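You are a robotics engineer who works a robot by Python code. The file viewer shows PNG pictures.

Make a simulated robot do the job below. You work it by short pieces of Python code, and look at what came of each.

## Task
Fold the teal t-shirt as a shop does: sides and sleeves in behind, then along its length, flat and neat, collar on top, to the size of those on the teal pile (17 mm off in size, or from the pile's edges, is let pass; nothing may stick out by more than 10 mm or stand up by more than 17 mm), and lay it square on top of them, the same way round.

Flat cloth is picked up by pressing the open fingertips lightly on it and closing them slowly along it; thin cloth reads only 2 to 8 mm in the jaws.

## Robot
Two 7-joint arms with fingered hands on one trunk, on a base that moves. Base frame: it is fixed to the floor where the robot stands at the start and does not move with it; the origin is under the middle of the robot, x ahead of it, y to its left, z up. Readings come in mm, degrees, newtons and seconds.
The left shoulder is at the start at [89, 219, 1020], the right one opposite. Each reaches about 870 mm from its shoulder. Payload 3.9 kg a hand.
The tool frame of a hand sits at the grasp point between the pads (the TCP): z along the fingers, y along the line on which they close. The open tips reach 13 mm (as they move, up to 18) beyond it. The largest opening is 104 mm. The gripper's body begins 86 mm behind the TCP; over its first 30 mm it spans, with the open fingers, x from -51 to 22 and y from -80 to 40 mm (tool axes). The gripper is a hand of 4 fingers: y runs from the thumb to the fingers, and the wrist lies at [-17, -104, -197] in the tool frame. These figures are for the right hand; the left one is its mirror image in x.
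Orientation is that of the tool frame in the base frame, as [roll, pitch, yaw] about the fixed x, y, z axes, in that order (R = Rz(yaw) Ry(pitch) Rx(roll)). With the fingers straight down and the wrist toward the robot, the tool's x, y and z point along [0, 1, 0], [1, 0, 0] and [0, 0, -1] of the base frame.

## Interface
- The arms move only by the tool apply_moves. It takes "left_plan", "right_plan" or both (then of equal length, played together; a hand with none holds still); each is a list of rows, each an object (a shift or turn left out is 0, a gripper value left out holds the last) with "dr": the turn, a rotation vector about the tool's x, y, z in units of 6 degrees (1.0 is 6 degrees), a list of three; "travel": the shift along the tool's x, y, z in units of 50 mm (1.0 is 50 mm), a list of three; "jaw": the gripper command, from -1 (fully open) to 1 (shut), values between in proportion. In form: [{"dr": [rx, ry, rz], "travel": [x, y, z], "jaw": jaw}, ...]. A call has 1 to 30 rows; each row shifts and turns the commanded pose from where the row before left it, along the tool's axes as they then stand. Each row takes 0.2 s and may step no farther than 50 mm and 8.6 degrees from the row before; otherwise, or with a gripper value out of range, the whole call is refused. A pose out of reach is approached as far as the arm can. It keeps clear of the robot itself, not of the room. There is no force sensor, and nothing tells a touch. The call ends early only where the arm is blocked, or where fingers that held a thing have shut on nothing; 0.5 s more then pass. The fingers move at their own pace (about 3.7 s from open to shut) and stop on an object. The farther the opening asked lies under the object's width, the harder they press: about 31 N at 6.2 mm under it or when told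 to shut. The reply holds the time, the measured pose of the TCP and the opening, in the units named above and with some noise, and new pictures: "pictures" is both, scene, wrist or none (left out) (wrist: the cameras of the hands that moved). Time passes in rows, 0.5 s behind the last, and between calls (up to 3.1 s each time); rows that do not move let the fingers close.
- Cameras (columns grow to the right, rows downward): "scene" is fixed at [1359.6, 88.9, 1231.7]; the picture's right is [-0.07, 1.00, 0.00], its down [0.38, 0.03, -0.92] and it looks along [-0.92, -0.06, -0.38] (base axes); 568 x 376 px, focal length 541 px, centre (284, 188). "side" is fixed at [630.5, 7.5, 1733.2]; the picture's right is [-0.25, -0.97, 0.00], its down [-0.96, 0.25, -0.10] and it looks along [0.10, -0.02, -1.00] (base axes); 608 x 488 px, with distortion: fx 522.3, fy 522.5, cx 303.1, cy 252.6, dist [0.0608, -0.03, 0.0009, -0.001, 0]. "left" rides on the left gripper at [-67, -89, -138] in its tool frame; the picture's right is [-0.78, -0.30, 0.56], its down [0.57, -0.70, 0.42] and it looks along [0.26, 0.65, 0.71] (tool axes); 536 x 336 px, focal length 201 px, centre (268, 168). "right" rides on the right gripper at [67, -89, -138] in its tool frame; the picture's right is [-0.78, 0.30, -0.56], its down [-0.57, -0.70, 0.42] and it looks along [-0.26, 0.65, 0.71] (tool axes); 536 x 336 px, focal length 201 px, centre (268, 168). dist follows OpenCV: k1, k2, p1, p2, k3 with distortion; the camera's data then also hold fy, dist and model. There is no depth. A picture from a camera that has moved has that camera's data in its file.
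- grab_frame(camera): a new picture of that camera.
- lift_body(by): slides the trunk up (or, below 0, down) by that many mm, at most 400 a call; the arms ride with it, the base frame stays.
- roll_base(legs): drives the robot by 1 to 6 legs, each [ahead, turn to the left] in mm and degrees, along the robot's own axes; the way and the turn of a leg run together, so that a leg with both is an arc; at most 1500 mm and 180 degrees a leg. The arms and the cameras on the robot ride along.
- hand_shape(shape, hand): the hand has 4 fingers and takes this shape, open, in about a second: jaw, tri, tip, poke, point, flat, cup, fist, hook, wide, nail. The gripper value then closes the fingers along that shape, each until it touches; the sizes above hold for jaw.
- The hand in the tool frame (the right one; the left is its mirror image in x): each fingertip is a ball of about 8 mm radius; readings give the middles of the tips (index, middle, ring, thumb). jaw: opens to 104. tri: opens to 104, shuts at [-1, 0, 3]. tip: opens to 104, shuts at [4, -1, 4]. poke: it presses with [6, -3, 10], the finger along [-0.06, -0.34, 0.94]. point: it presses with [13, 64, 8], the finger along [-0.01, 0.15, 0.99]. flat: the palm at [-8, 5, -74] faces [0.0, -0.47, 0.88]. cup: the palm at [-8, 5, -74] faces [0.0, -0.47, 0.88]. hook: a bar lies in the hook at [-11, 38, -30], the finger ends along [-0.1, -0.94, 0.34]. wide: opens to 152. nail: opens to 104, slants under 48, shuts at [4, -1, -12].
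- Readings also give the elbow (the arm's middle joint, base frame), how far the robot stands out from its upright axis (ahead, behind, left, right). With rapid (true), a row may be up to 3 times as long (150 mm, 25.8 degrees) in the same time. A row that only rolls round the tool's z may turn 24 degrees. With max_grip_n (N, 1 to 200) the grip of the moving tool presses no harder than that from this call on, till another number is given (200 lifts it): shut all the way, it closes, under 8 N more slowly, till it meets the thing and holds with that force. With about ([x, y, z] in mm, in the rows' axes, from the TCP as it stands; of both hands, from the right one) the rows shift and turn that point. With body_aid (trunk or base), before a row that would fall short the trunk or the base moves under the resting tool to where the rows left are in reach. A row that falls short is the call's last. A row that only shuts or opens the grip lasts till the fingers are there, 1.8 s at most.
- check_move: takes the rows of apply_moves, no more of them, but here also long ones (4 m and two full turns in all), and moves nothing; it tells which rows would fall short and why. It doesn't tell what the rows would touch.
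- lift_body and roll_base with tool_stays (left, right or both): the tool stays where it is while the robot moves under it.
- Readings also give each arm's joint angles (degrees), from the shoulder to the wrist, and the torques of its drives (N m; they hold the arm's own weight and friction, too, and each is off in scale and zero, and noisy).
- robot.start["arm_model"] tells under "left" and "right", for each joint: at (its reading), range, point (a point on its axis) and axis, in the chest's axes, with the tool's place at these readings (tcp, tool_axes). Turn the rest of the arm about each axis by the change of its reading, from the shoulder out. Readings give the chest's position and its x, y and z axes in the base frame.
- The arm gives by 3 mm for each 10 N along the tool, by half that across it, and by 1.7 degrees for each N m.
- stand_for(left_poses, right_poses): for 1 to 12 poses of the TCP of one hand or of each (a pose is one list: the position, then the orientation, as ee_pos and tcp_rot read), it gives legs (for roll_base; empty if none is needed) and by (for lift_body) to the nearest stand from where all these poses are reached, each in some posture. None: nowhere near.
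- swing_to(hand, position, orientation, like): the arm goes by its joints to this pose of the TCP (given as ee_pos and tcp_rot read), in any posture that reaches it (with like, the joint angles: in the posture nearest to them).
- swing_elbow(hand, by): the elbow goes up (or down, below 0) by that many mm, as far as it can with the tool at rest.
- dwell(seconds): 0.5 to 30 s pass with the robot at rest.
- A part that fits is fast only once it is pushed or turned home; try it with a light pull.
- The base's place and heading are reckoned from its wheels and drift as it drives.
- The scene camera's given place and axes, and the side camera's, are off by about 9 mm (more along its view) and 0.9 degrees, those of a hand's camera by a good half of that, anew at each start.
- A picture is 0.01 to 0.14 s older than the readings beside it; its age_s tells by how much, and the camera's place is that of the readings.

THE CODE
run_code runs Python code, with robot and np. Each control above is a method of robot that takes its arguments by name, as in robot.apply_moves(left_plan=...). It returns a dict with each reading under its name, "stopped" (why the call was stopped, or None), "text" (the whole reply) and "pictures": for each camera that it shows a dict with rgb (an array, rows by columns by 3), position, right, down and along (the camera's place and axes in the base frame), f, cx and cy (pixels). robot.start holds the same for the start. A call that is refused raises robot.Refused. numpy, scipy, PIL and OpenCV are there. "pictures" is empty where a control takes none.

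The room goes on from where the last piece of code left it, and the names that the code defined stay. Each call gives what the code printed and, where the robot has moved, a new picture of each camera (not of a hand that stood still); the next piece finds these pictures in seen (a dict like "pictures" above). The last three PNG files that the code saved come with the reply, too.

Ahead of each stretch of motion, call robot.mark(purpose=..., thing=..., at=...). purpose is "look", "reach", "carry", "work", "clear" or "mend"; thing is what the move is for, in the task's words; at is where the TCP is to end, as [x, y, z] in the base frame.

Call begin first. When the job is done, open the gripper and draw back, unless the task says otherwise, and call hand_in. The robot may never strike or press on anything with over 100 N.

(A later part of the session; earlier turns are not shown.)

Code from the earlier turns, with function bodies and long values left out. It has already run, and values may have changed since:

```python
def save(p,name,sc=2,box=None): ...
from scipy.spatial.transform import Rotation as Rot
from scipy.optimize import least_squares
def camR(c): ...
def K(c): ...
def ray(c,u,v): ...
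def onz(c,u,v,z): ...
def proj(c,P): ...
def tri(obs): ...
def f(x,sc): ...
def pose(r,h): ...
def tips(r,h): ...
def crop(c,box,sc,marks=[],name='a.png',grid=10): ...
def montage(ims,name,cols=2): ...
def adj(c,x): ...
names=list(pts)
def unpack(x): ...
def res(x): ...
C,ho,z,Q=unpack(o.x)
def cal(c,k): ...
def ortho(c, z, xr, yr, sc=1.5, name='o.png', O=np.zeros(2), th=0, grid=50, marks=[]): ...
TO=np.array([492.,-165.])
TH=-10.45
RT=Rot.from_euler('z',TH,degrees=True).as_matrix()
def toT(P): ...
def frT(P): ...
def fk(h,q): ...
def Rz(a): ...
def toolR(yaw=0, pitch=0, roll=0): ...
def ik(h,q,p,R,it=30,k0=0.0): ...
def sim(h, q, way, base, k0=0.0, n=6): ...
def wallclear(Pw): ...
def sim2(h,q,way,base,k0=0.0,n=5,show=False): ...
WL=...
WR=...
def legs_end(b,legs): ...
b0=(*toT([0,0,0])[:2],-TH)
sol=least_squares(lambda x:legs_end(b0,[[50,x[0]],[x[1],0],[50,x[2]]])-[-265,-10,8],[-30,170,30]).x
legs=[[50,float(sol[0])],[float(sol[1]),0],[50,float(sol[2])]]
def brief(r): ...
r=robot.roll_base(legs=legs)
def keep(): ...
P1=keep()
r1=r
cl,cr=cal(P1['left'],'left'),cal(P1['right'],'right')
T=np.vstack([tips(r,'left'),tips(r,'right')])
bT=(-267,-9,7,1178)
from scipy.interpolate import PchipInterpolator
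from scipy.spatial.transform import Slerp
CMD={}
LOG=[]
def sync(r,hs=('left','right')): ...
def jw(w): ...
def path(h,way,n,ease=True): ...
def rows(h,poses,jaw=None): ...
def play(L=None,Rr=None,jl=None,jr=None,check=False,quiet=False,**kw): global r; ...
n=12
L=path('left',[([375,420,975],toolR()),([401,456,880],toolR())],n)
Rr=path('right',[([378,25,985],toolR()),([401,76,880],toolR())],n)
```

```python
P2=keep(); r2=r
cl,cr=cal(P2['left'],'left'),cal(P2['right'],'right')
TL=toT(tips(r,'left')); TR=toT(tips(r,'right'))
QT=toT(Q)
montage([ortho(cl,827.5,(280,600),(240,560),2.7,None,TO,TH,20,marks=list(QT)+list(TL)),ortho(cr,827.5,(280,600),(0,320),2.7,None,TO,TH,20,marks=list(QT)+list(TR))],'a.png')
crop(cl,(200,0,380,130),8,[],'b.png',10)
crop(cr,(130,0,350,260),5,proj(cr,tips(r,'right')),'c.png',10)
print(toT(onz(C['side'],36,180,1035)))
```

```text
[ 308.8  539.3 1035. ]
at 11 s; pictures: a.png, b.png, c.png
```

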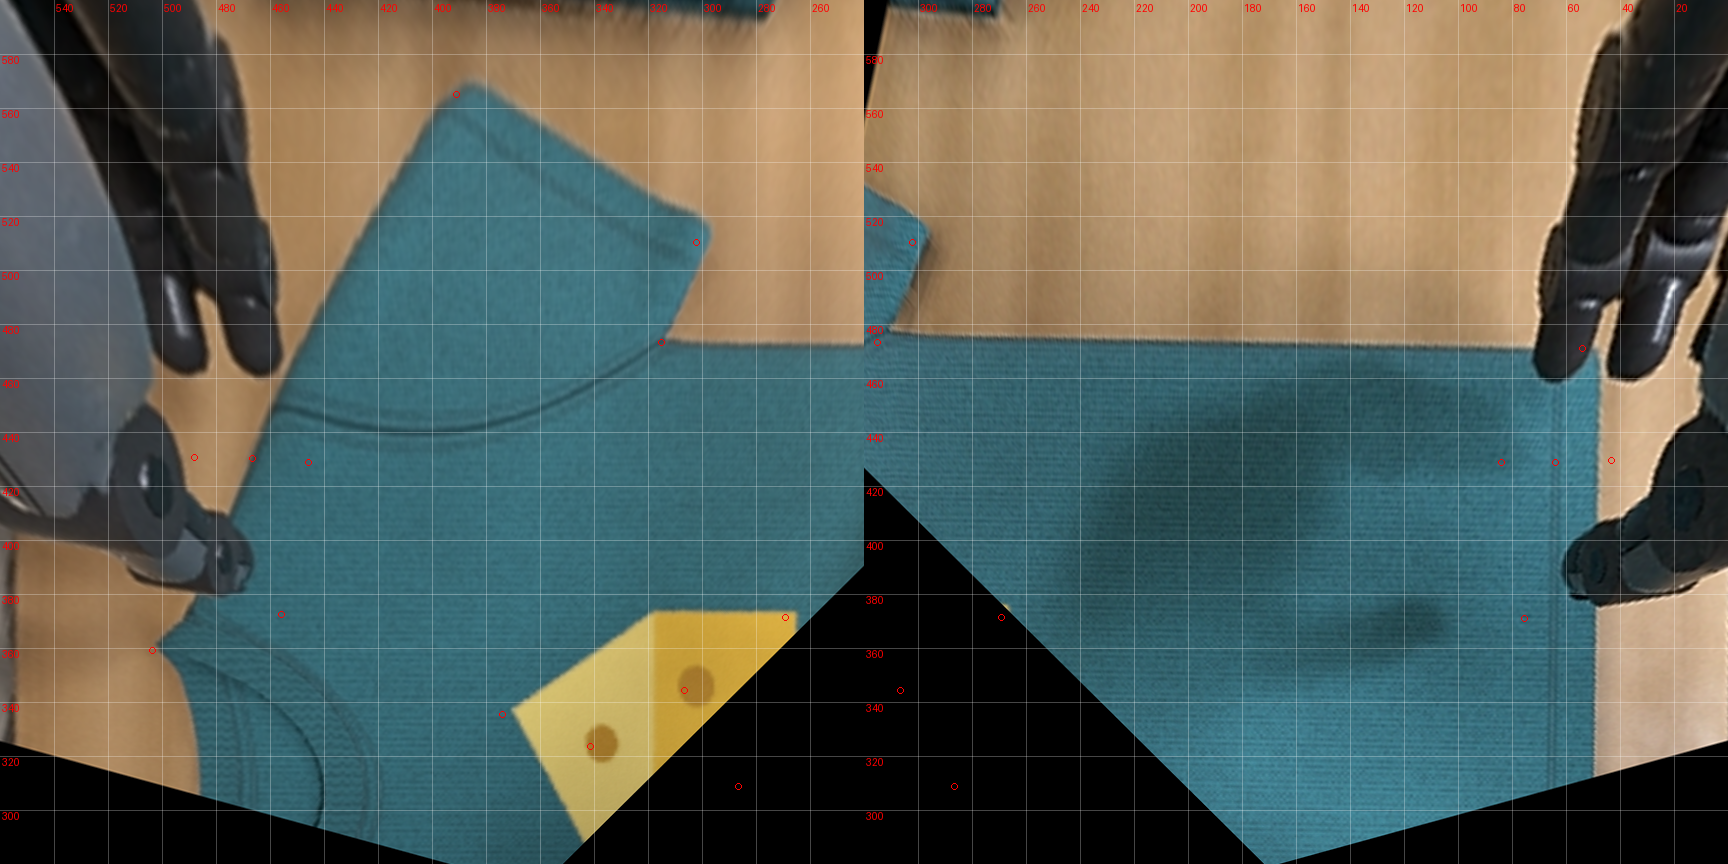

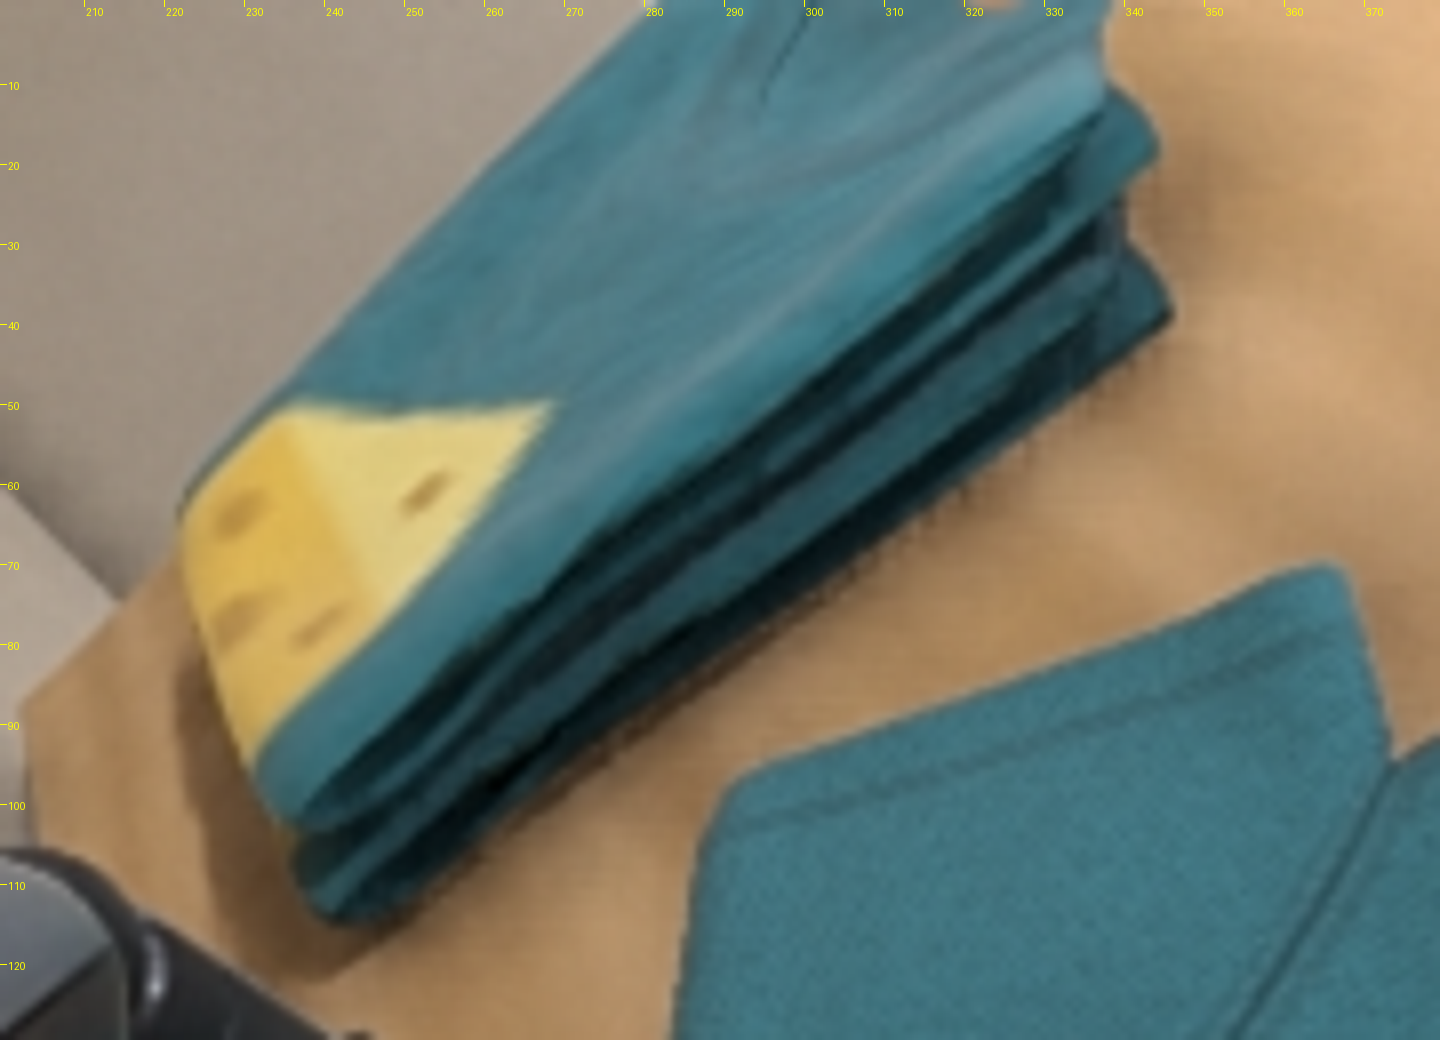

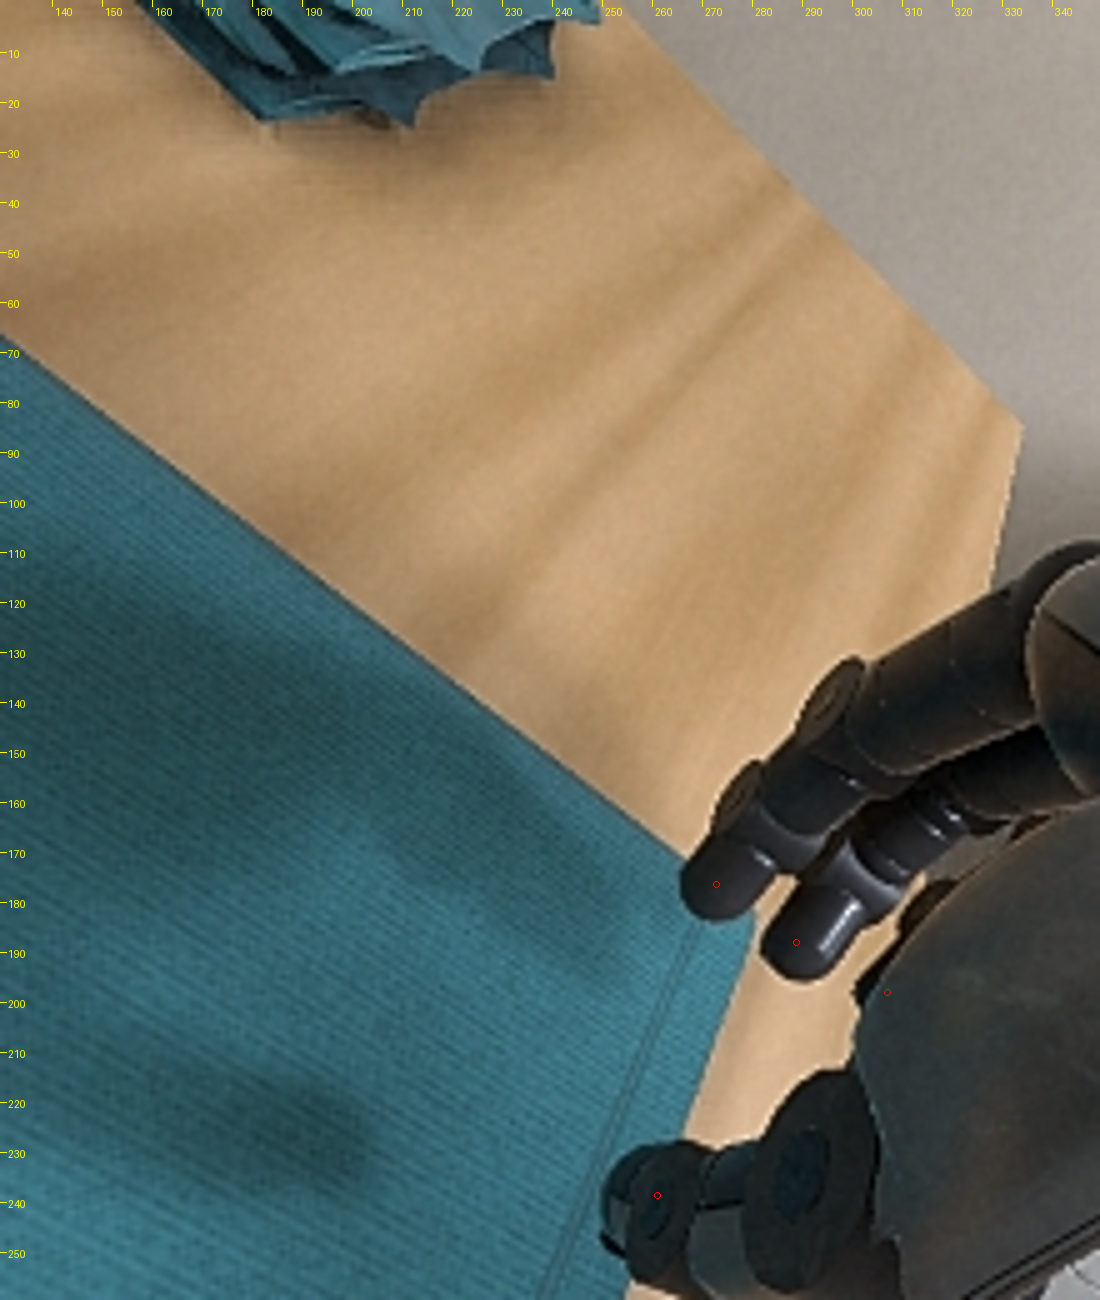

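```python
def force(h,r,r0):
    p,R,P,A=fk(h,r[h+'_joint angles']); J=np.cross(A,(p-P)/1000)
    d=np.array(r[h+'_joint torques'])-np.array(r0[h+'_joint torques'])
    w=np.array([1,1,1,1,2,2,2.]); return np.linalg.lstsq(J*w[:,None],d*w,rcond=None)[0]
def line(h,p,n,R=None): return path(h,[(p,CMD[h][1] if R is None else R)],n)
ra=play(line('left',[402,453,843],4),line('right',[401,73,843],4),quiet=True)
rb=play(line('left',[402,453,838],2),line('right',[401,73,838],2),quiet=True)
for h in CMD: print(h,force(h,ra,r2),force(h,rb,ra),rb[h+'_fingertips'])
```

```text
left err [-0.1  0.2 -0.2] ang [-0.1  0.  -0.1] w 41.8 tq [16.45, 10.15, 8.05, 2.1, -0.92, 0.98, 0.03]
right err [ 0.3 -0.1 -0.8] ang [-0.2  0.  -0. ] w 41.8 tq [16.22, 3.42, 6.48, 1.96, -0.21, -0.36, 0.16]
left err [ 0.4 -0.8  0.4] ang [-0.2  0.  -0.1] w 41.8 tq [16.55, 10.19, 7.77, 1.97, -0.87, 0.93, 0.06]
right err [-0.3 -0.2  0.8] ang [-0.2  0.  -0. ] w 41.8 tq [15.88, 3.68, 6.08, 2.2, -0.09, -0.19, 0.16]
left [ 1.6 -0.4 -1.1] [-0.1  0.  -0. ] [[-9.9, 27.1, 3.8], [11.0, 28.8, 3.8], [32.5, 29.1, 0.1], [0.1, -29.3, 3.8]]
right [ 0.2  0.7 -0.7] [-1.2 -0.6  0.2] [[8.5, 28.8, 4.6], [-11.2, 27.9, 4.1], [-31.9, 28.5, 0.6], [0.3, -29.8, 2.8]]
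at 13 s; pictures: scene, right, left, side
```

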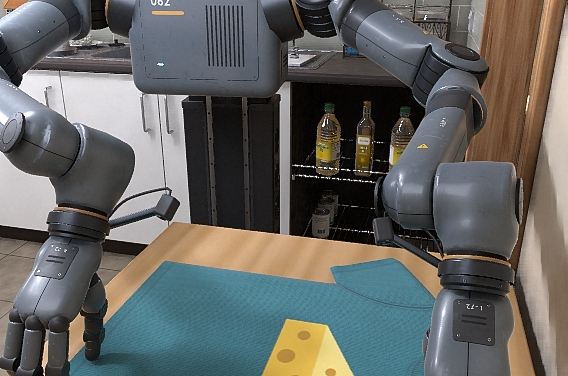

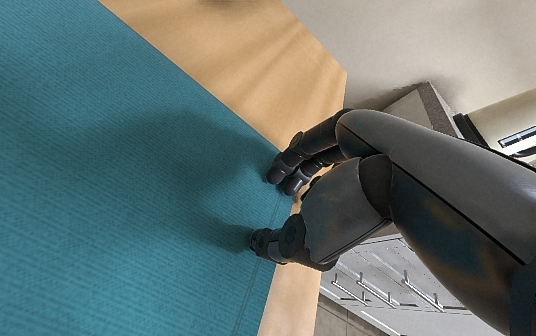

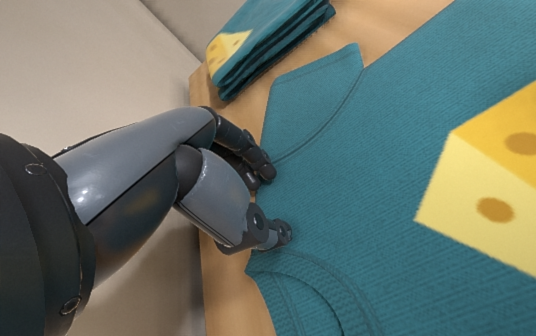

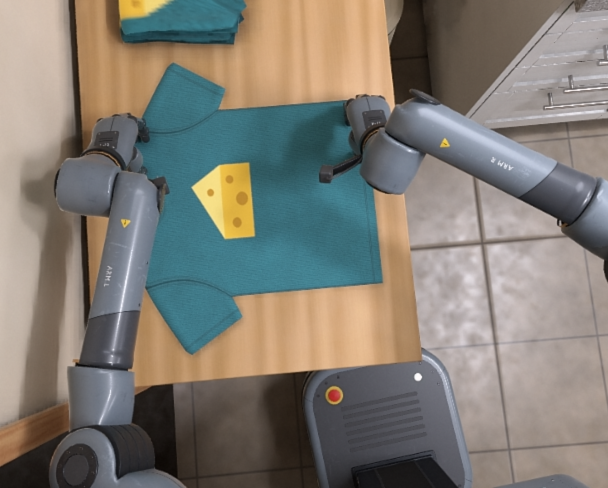

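```python
rc=play(line('left',[402,453,835],2),line('right',[401,73,835],2),quiet=True)
for h in CMD: print(h,force(h,rc,ra),rc[h+'_fingertips'])
```

```text
left err [ 0.2 -0.4  2.5] ang [-0.3  0.  -0.1] w 42.1 tq [14.63, 9.38, 6.59, 1.74, -0.6, 0.56, -0.04]
right err [-0.2  0.   2.9] ang [-0.3  0.1 -0. ] w 42.1 tq [13.75, 3.6, 4.81, 0.92, -0.06, 0.04, 0.04]
left [-0.8 -0.2 -2.8] [[-9.9, 27.1, 3.8], [11.0, 28.8, 3.8], [32.5, 29.1, 0.1], [0.1, -29.3, 3.8]]
right [-0.3 -0.8 -4.1] [[9.1, 27.6, 4.0], [-11.2, 27.9, 4.1], [-31.9, 28.5, 0.6], [0.3, -29.8, 2.8]]
at 14 s; pictures: scene, side
```

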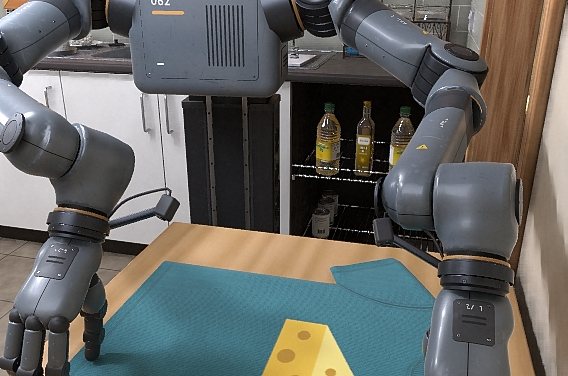

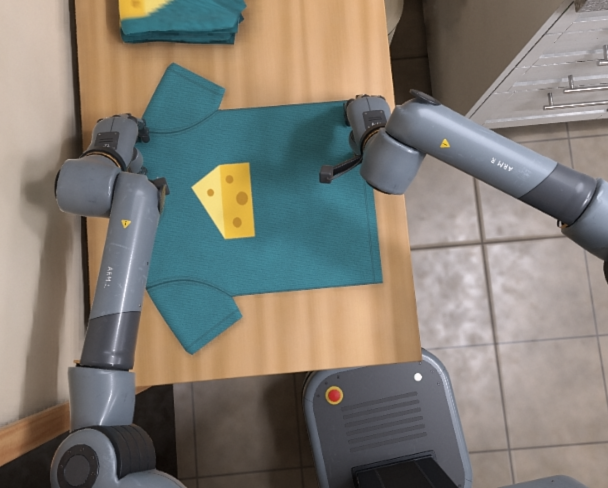

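```python
def hold(h,n): return [CMD[h]]*n
js=[jw(w) for w in (34,26,18,10,0,0)]
rd=play(hold('left',6),hold('right',6),js,js,quiet=True,pictures='both')
for h in CMD: print(h,force(h,rd,ra),rd[h+'_fingertips'])
pl,pr=robot.grab_frame(camera='left')['pictures']['left'],robot.grab_frame(camera='right')['pictures']['right']
montage([crop(pl,(190,120,370,290),5,[],None),crop(pr,(170,120,350,290),5,[],None)],'a.png')
```

```text
left err [-0.2 -0.7  1.4] ang [-0.2  0.  -0.1] w 4.0 tq [15.48, 10.7, 7.27, 1.53, -0.8, 0.54, -0.07]
right err [ 0.4 -0.4  2.4] ang [-0.4  0.1 -0. ] w 6.5 tq [13.93, 3.55, 4.71, 1.49, 0.04, 0.23, 0.06]
left [-2.   0.8 -0.4] [[-7.0, 6.2, 3.0], [10.6, 6.4, 1.4], [29.6, 5.1, 1.1], [1.1, 4.8, -2.7]]
right [-2.  -1.3 -2.9] [[7.4, 9.5, 2.8], [-11.4, 11.3, 2.9], [-29.8, 6.9, 1.0], [0.0, 2.1, -2.3]]
at 16 s; pictures: scene, right, left, side, a.png
```

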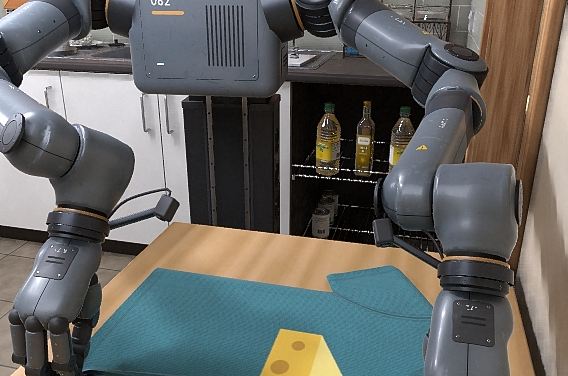

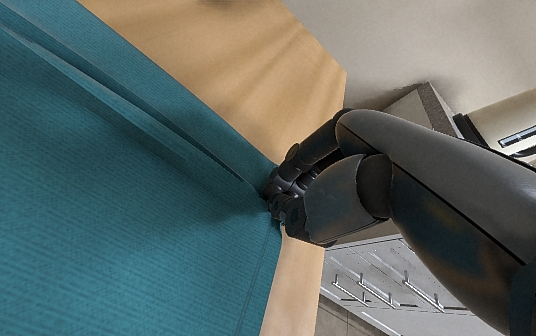

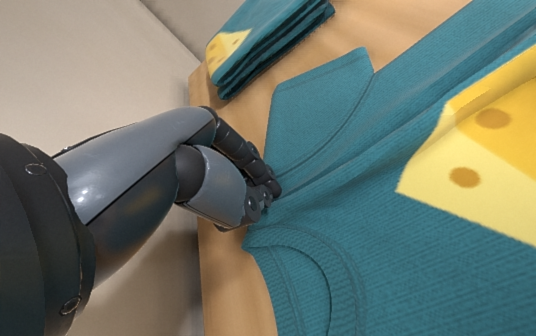

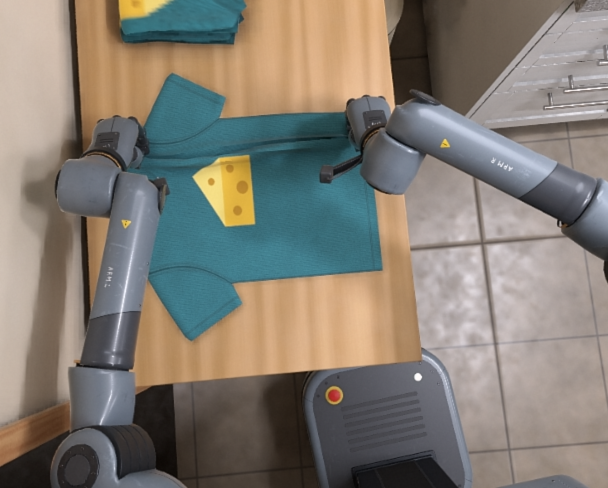

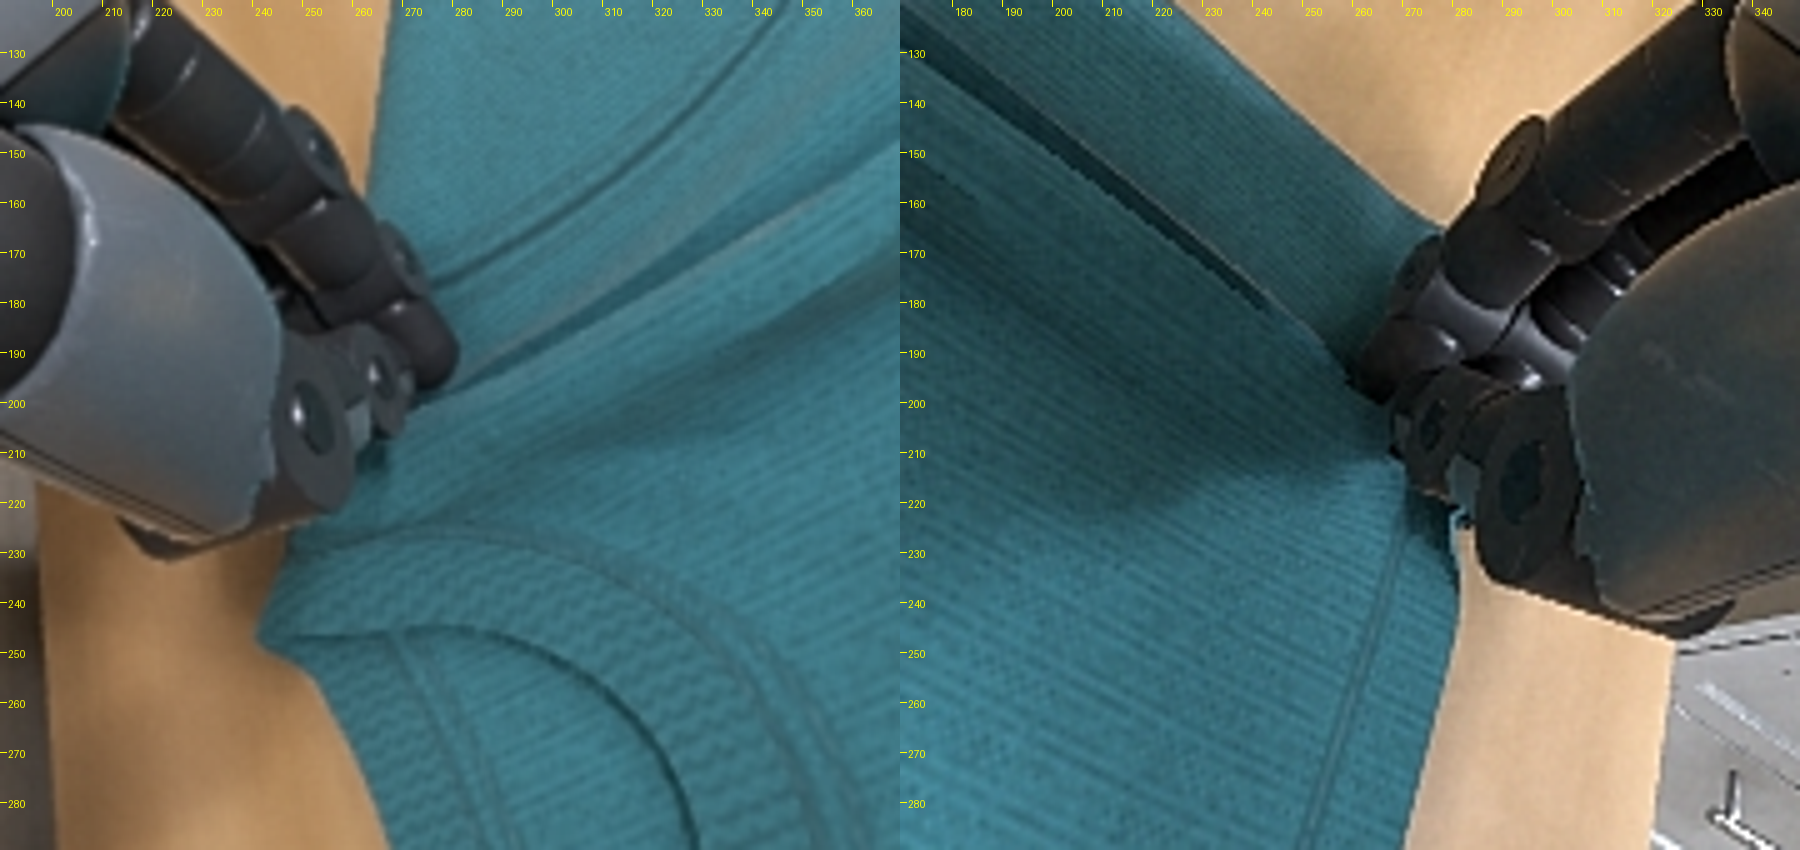

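```python
robot.mark(purpose='work',thing='teal t-shirt: lift by the fold line and lay it face down',at=frT([140,445,845]).tolist())
n=6
re_=play(path('left',[([402,451,915],toolR(0,8))],n),path('right',[([401,71,915],toolR(0,8))],n),quiet=True)
print(r['left_fingertips'],r['right_fingertips'])
def grab(*ks): return [robot.grab_frame(camera=k)['pictures'][k] for k in ks]
pl,pr,ps=grab('left','right','scene')
montage([crop(pl,(190,120,370,290),5,[],None),crop(pr,(170,120,350,290),5,[],None)],'a.png')
crop(ps,(0,220,568,376),3,[],'b.png',20)
```

```text
left err [ 0.  -0.4  0.8] ang [ 0.1 -0.2 -0.2] w 2.5 tq [16.1, 10.74, 8.93, 1.62, -0.82, 0.92, -0.01]
right err [ 0.  -0.8  0.5] ang [0.1 0.1 0.4] w 1.1 tq [15.94, 3.83, 7.34, 0.83, -0.41, -0.24, 0.15]
[[-7.5, 6.5, 4.2], [11.4, 5.2, 2.5], [29.7, 3.6, 1.2], [0.4, 2.3, -2.8]] [[7.0, 8.0, 3.9], [-11.1, 10.3, 4.5], [-30.0, 3.4, 0.9], [0.3, 2.3, -0.8]]
at 18 s; pictures: scene, right, left, side, a.png, b.png
```

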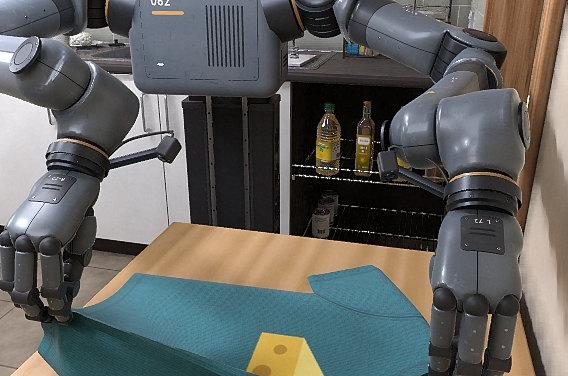

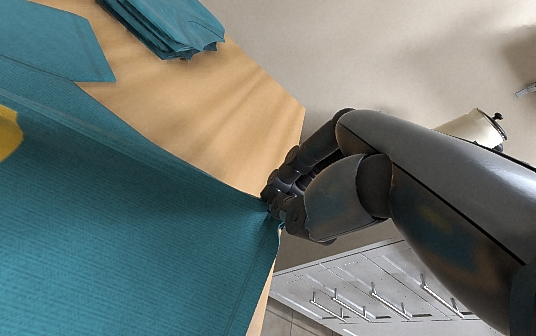

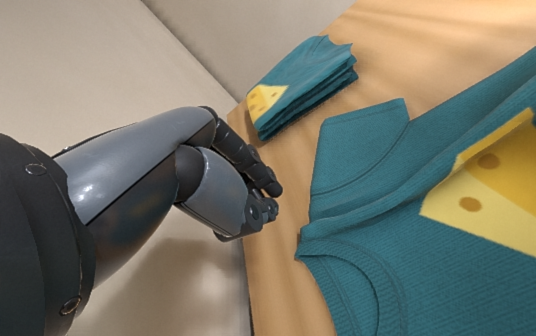

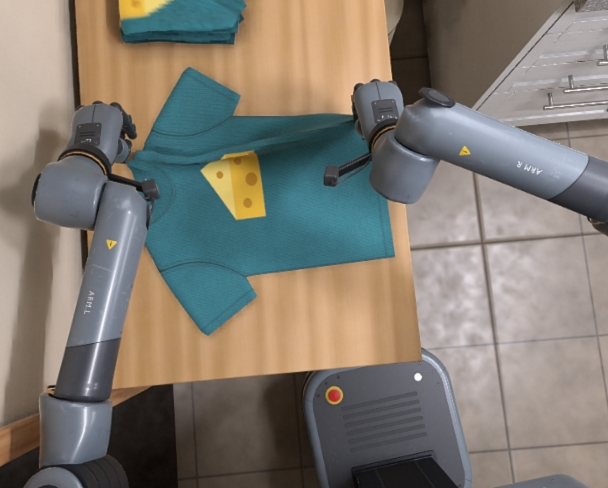

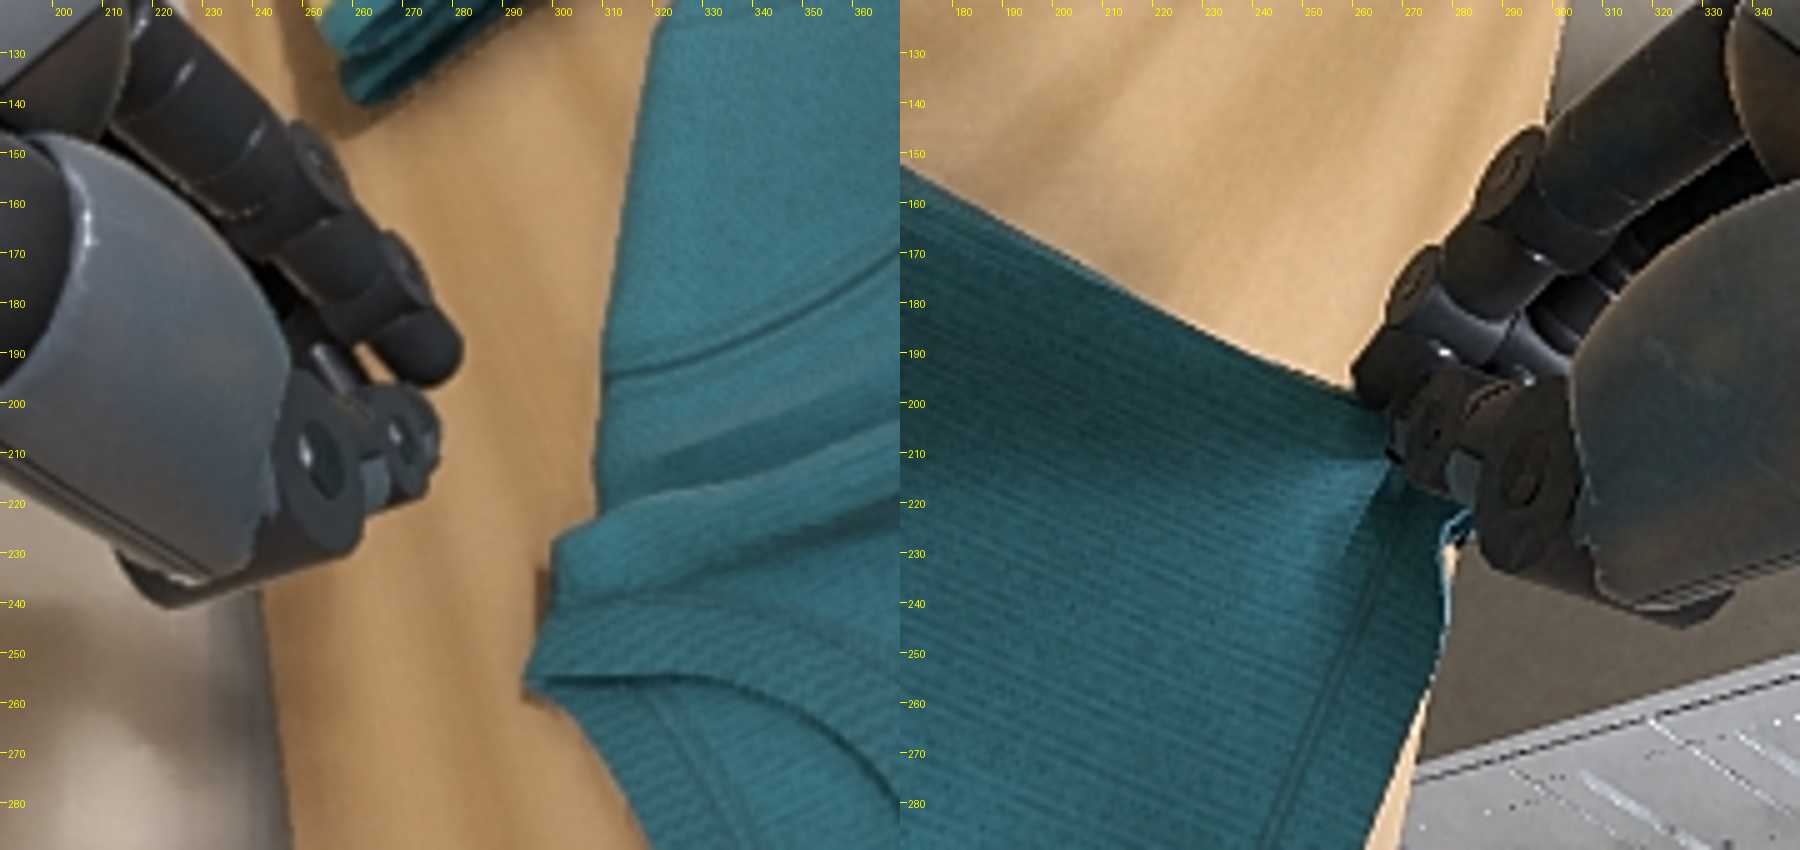

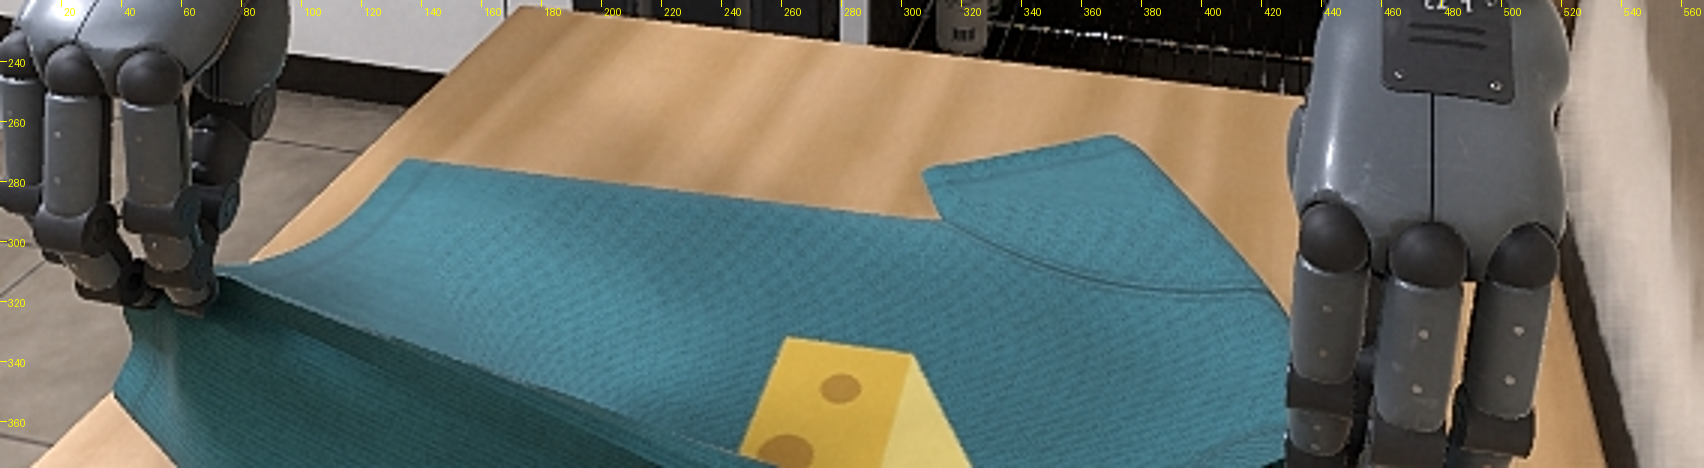

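```python
P3=keep()
cl=cal(P3['left'],'left')
montage([ortho(cal(P3['side'],'side'),829,(60,600),(0,540),1.7,None,TO,TH,20),ortho(cl,830,(280,580),(240,540),3,None,TO,TH,20)],'a.png')
crop(cl,(260,80,536,336),5,[],'b.png',10)
crop(P3['side'],(110,120,290,230),8,[],'c.png',10)
```

```text
at 18 s; pictures: a.png, b.png, c.png
```

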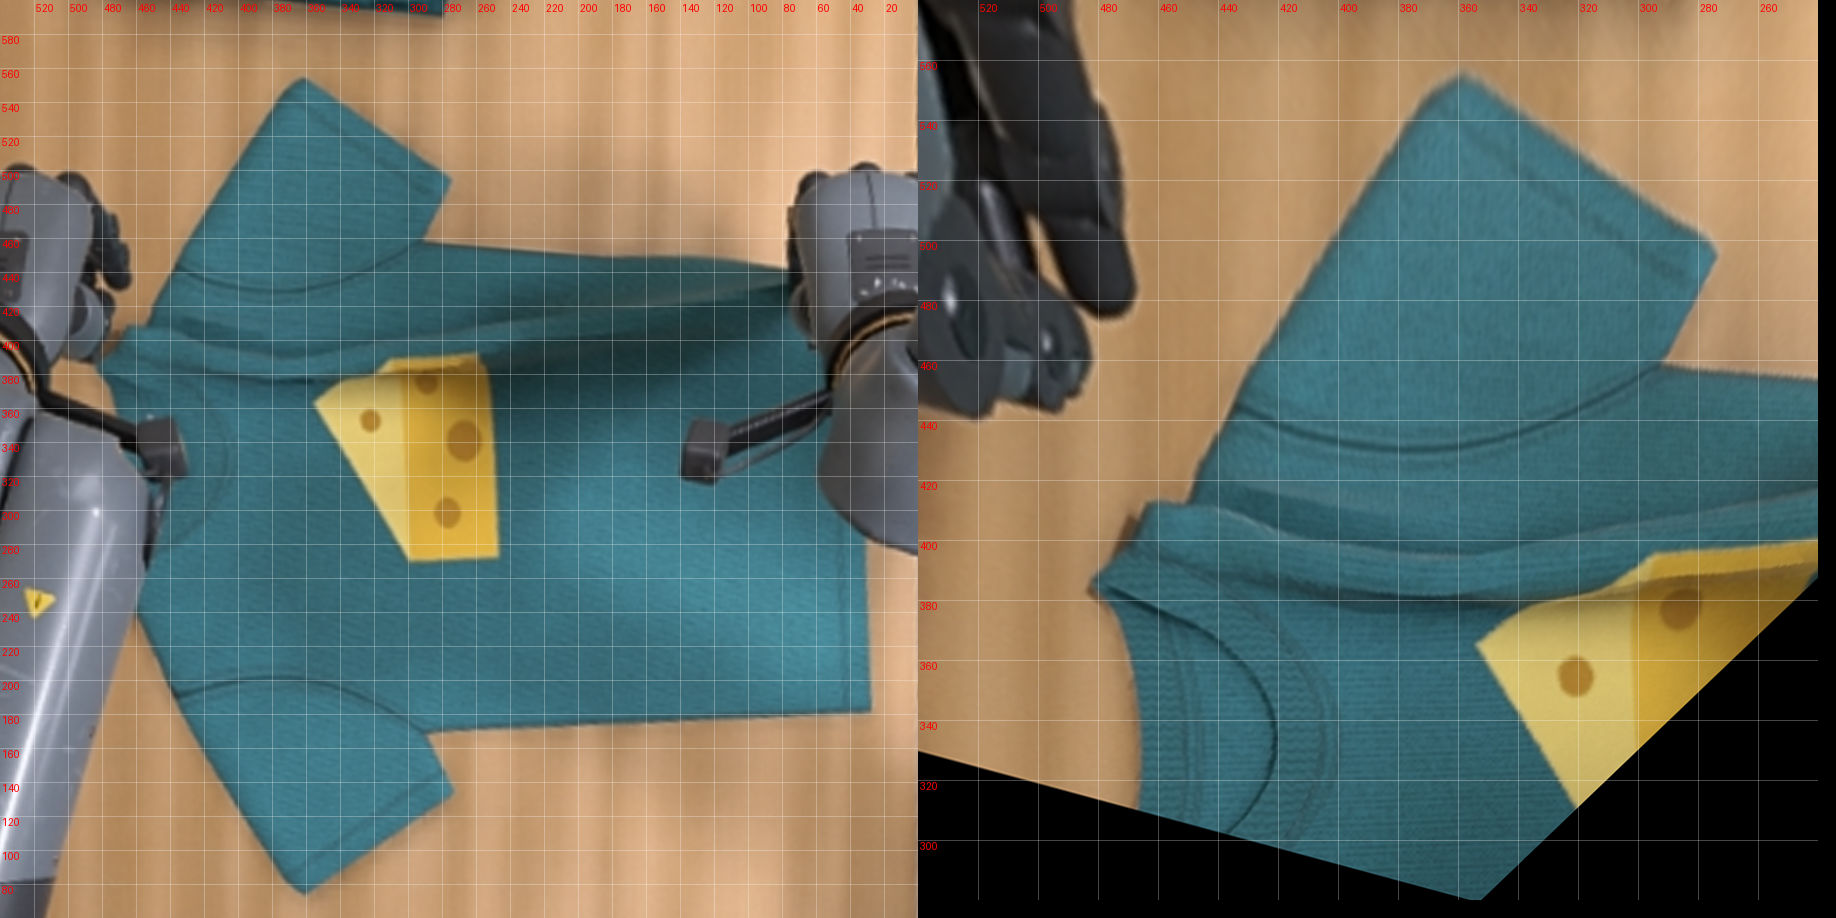

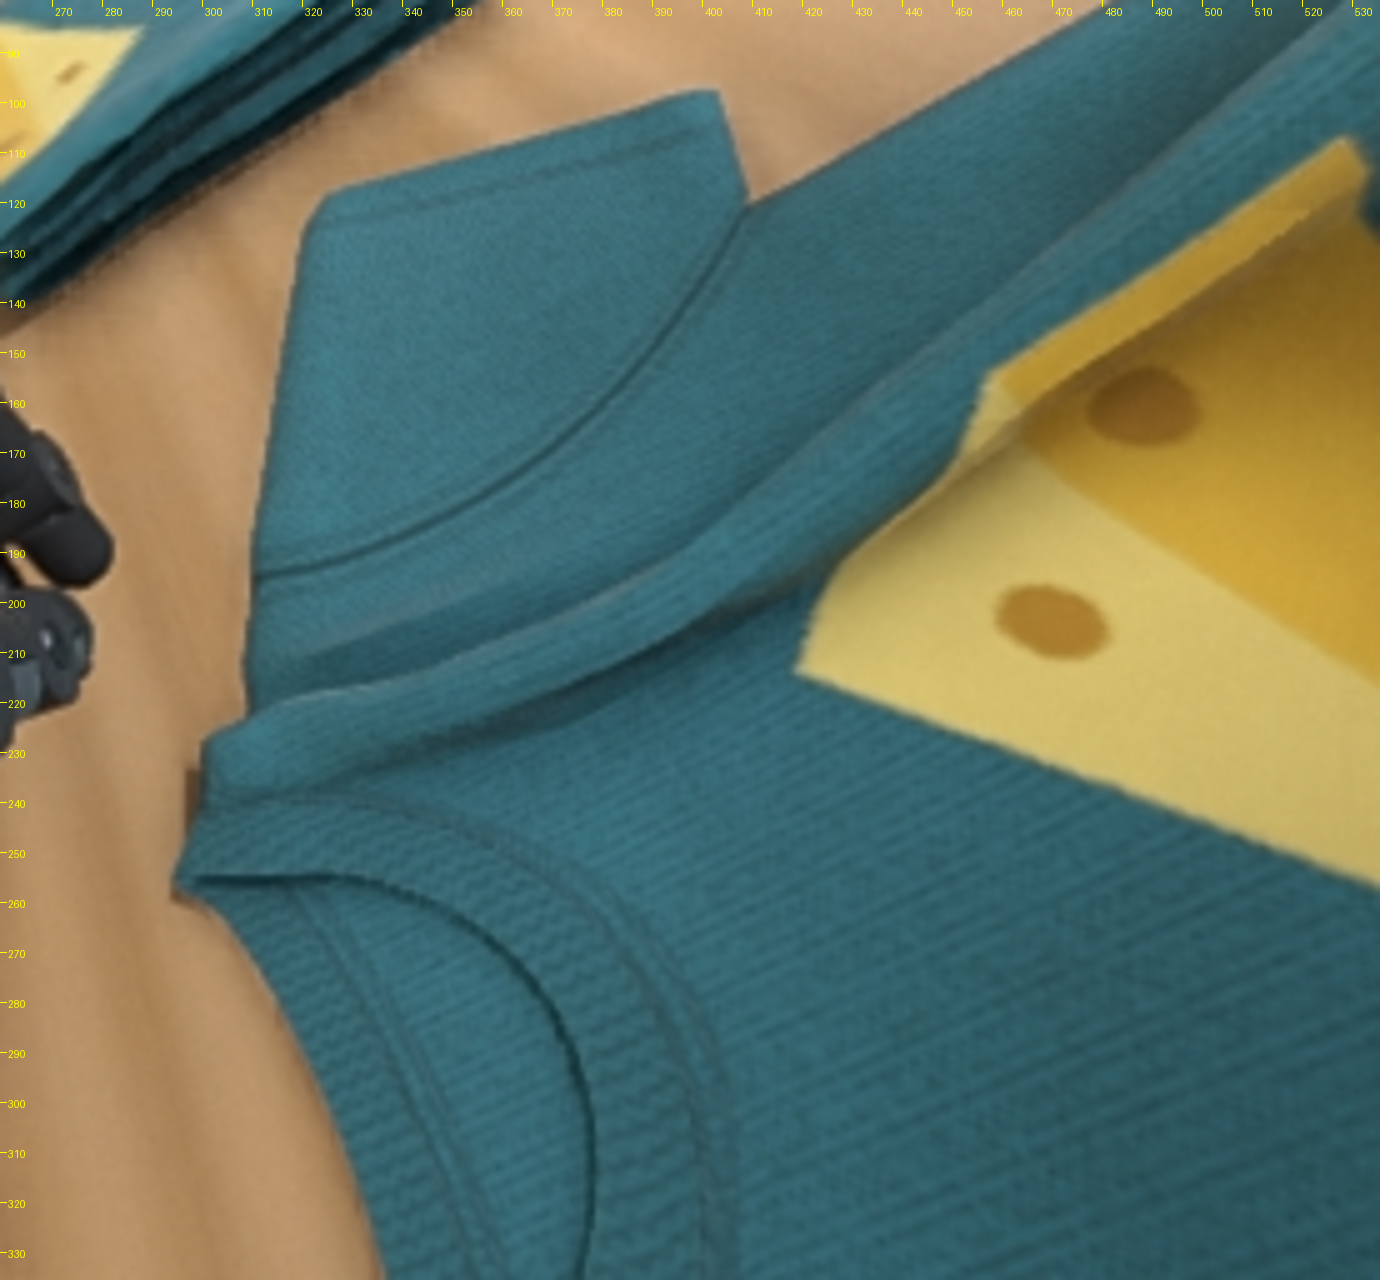

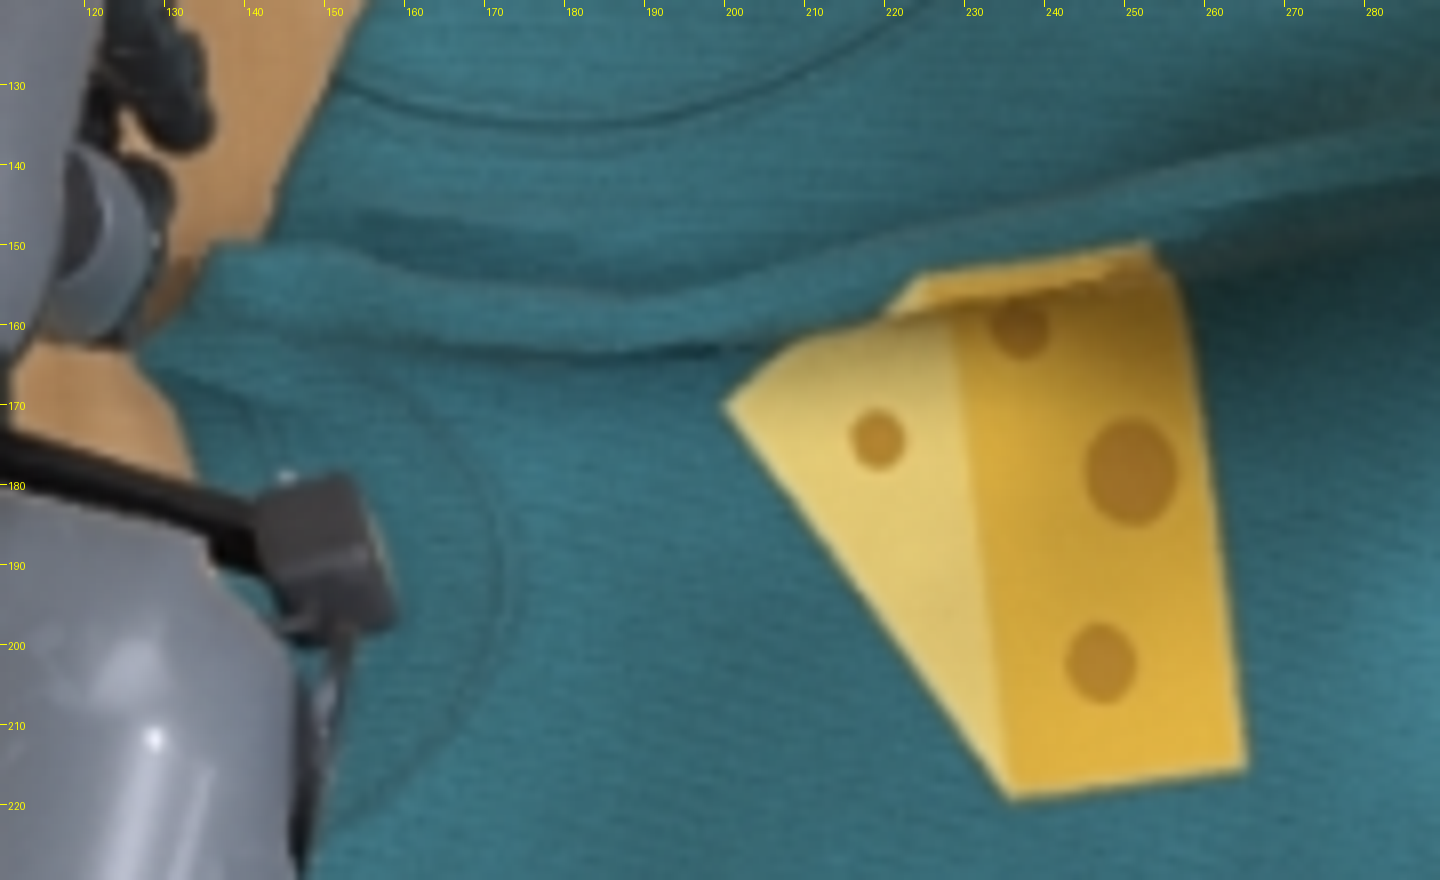

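```python
robot.mark(purpose='mend',thing='teal t-shirt: pinch the shoulder again',at=frT([413,418,838]).tolist())
L=path('left',[([411,422,880],toolR(0,2)),([413,418,850],toolR())],8)
play(L,None,jw(56),quiet=True)
play(line('left',[413,418,833.5],3),None,quiet=True); rl=r
print(force('left',r,ra),r['left_fingertips'])
pl,=grab('left'); crop(pl,(190,100,400,300),6,[],'a.png')
```

```text
left err [ 0.1 -0.   0.3] ang [-0.3 -0.1  0. ] w 54.4 tq [16.86, 9.77, 8.12, 2.6, -0.96, 0.97, 0.02]
left err [ 0.2 -0.7  3.9] ang [-0.4 -0.   0. ] w 54.4 tq [14.17, 8.82, 6.27, 2.12, -0.59, 0.41, 0.02]
[-1.5 -0.8 -3.2] [[-10.5, 34.8, 4.3], [11.5, 35.0, 3.4], [33.8, 36.7, 0.8], [-0.3, -36.3, 3.4]]
at 21 s; pictures: scene, left, side, a.png
```

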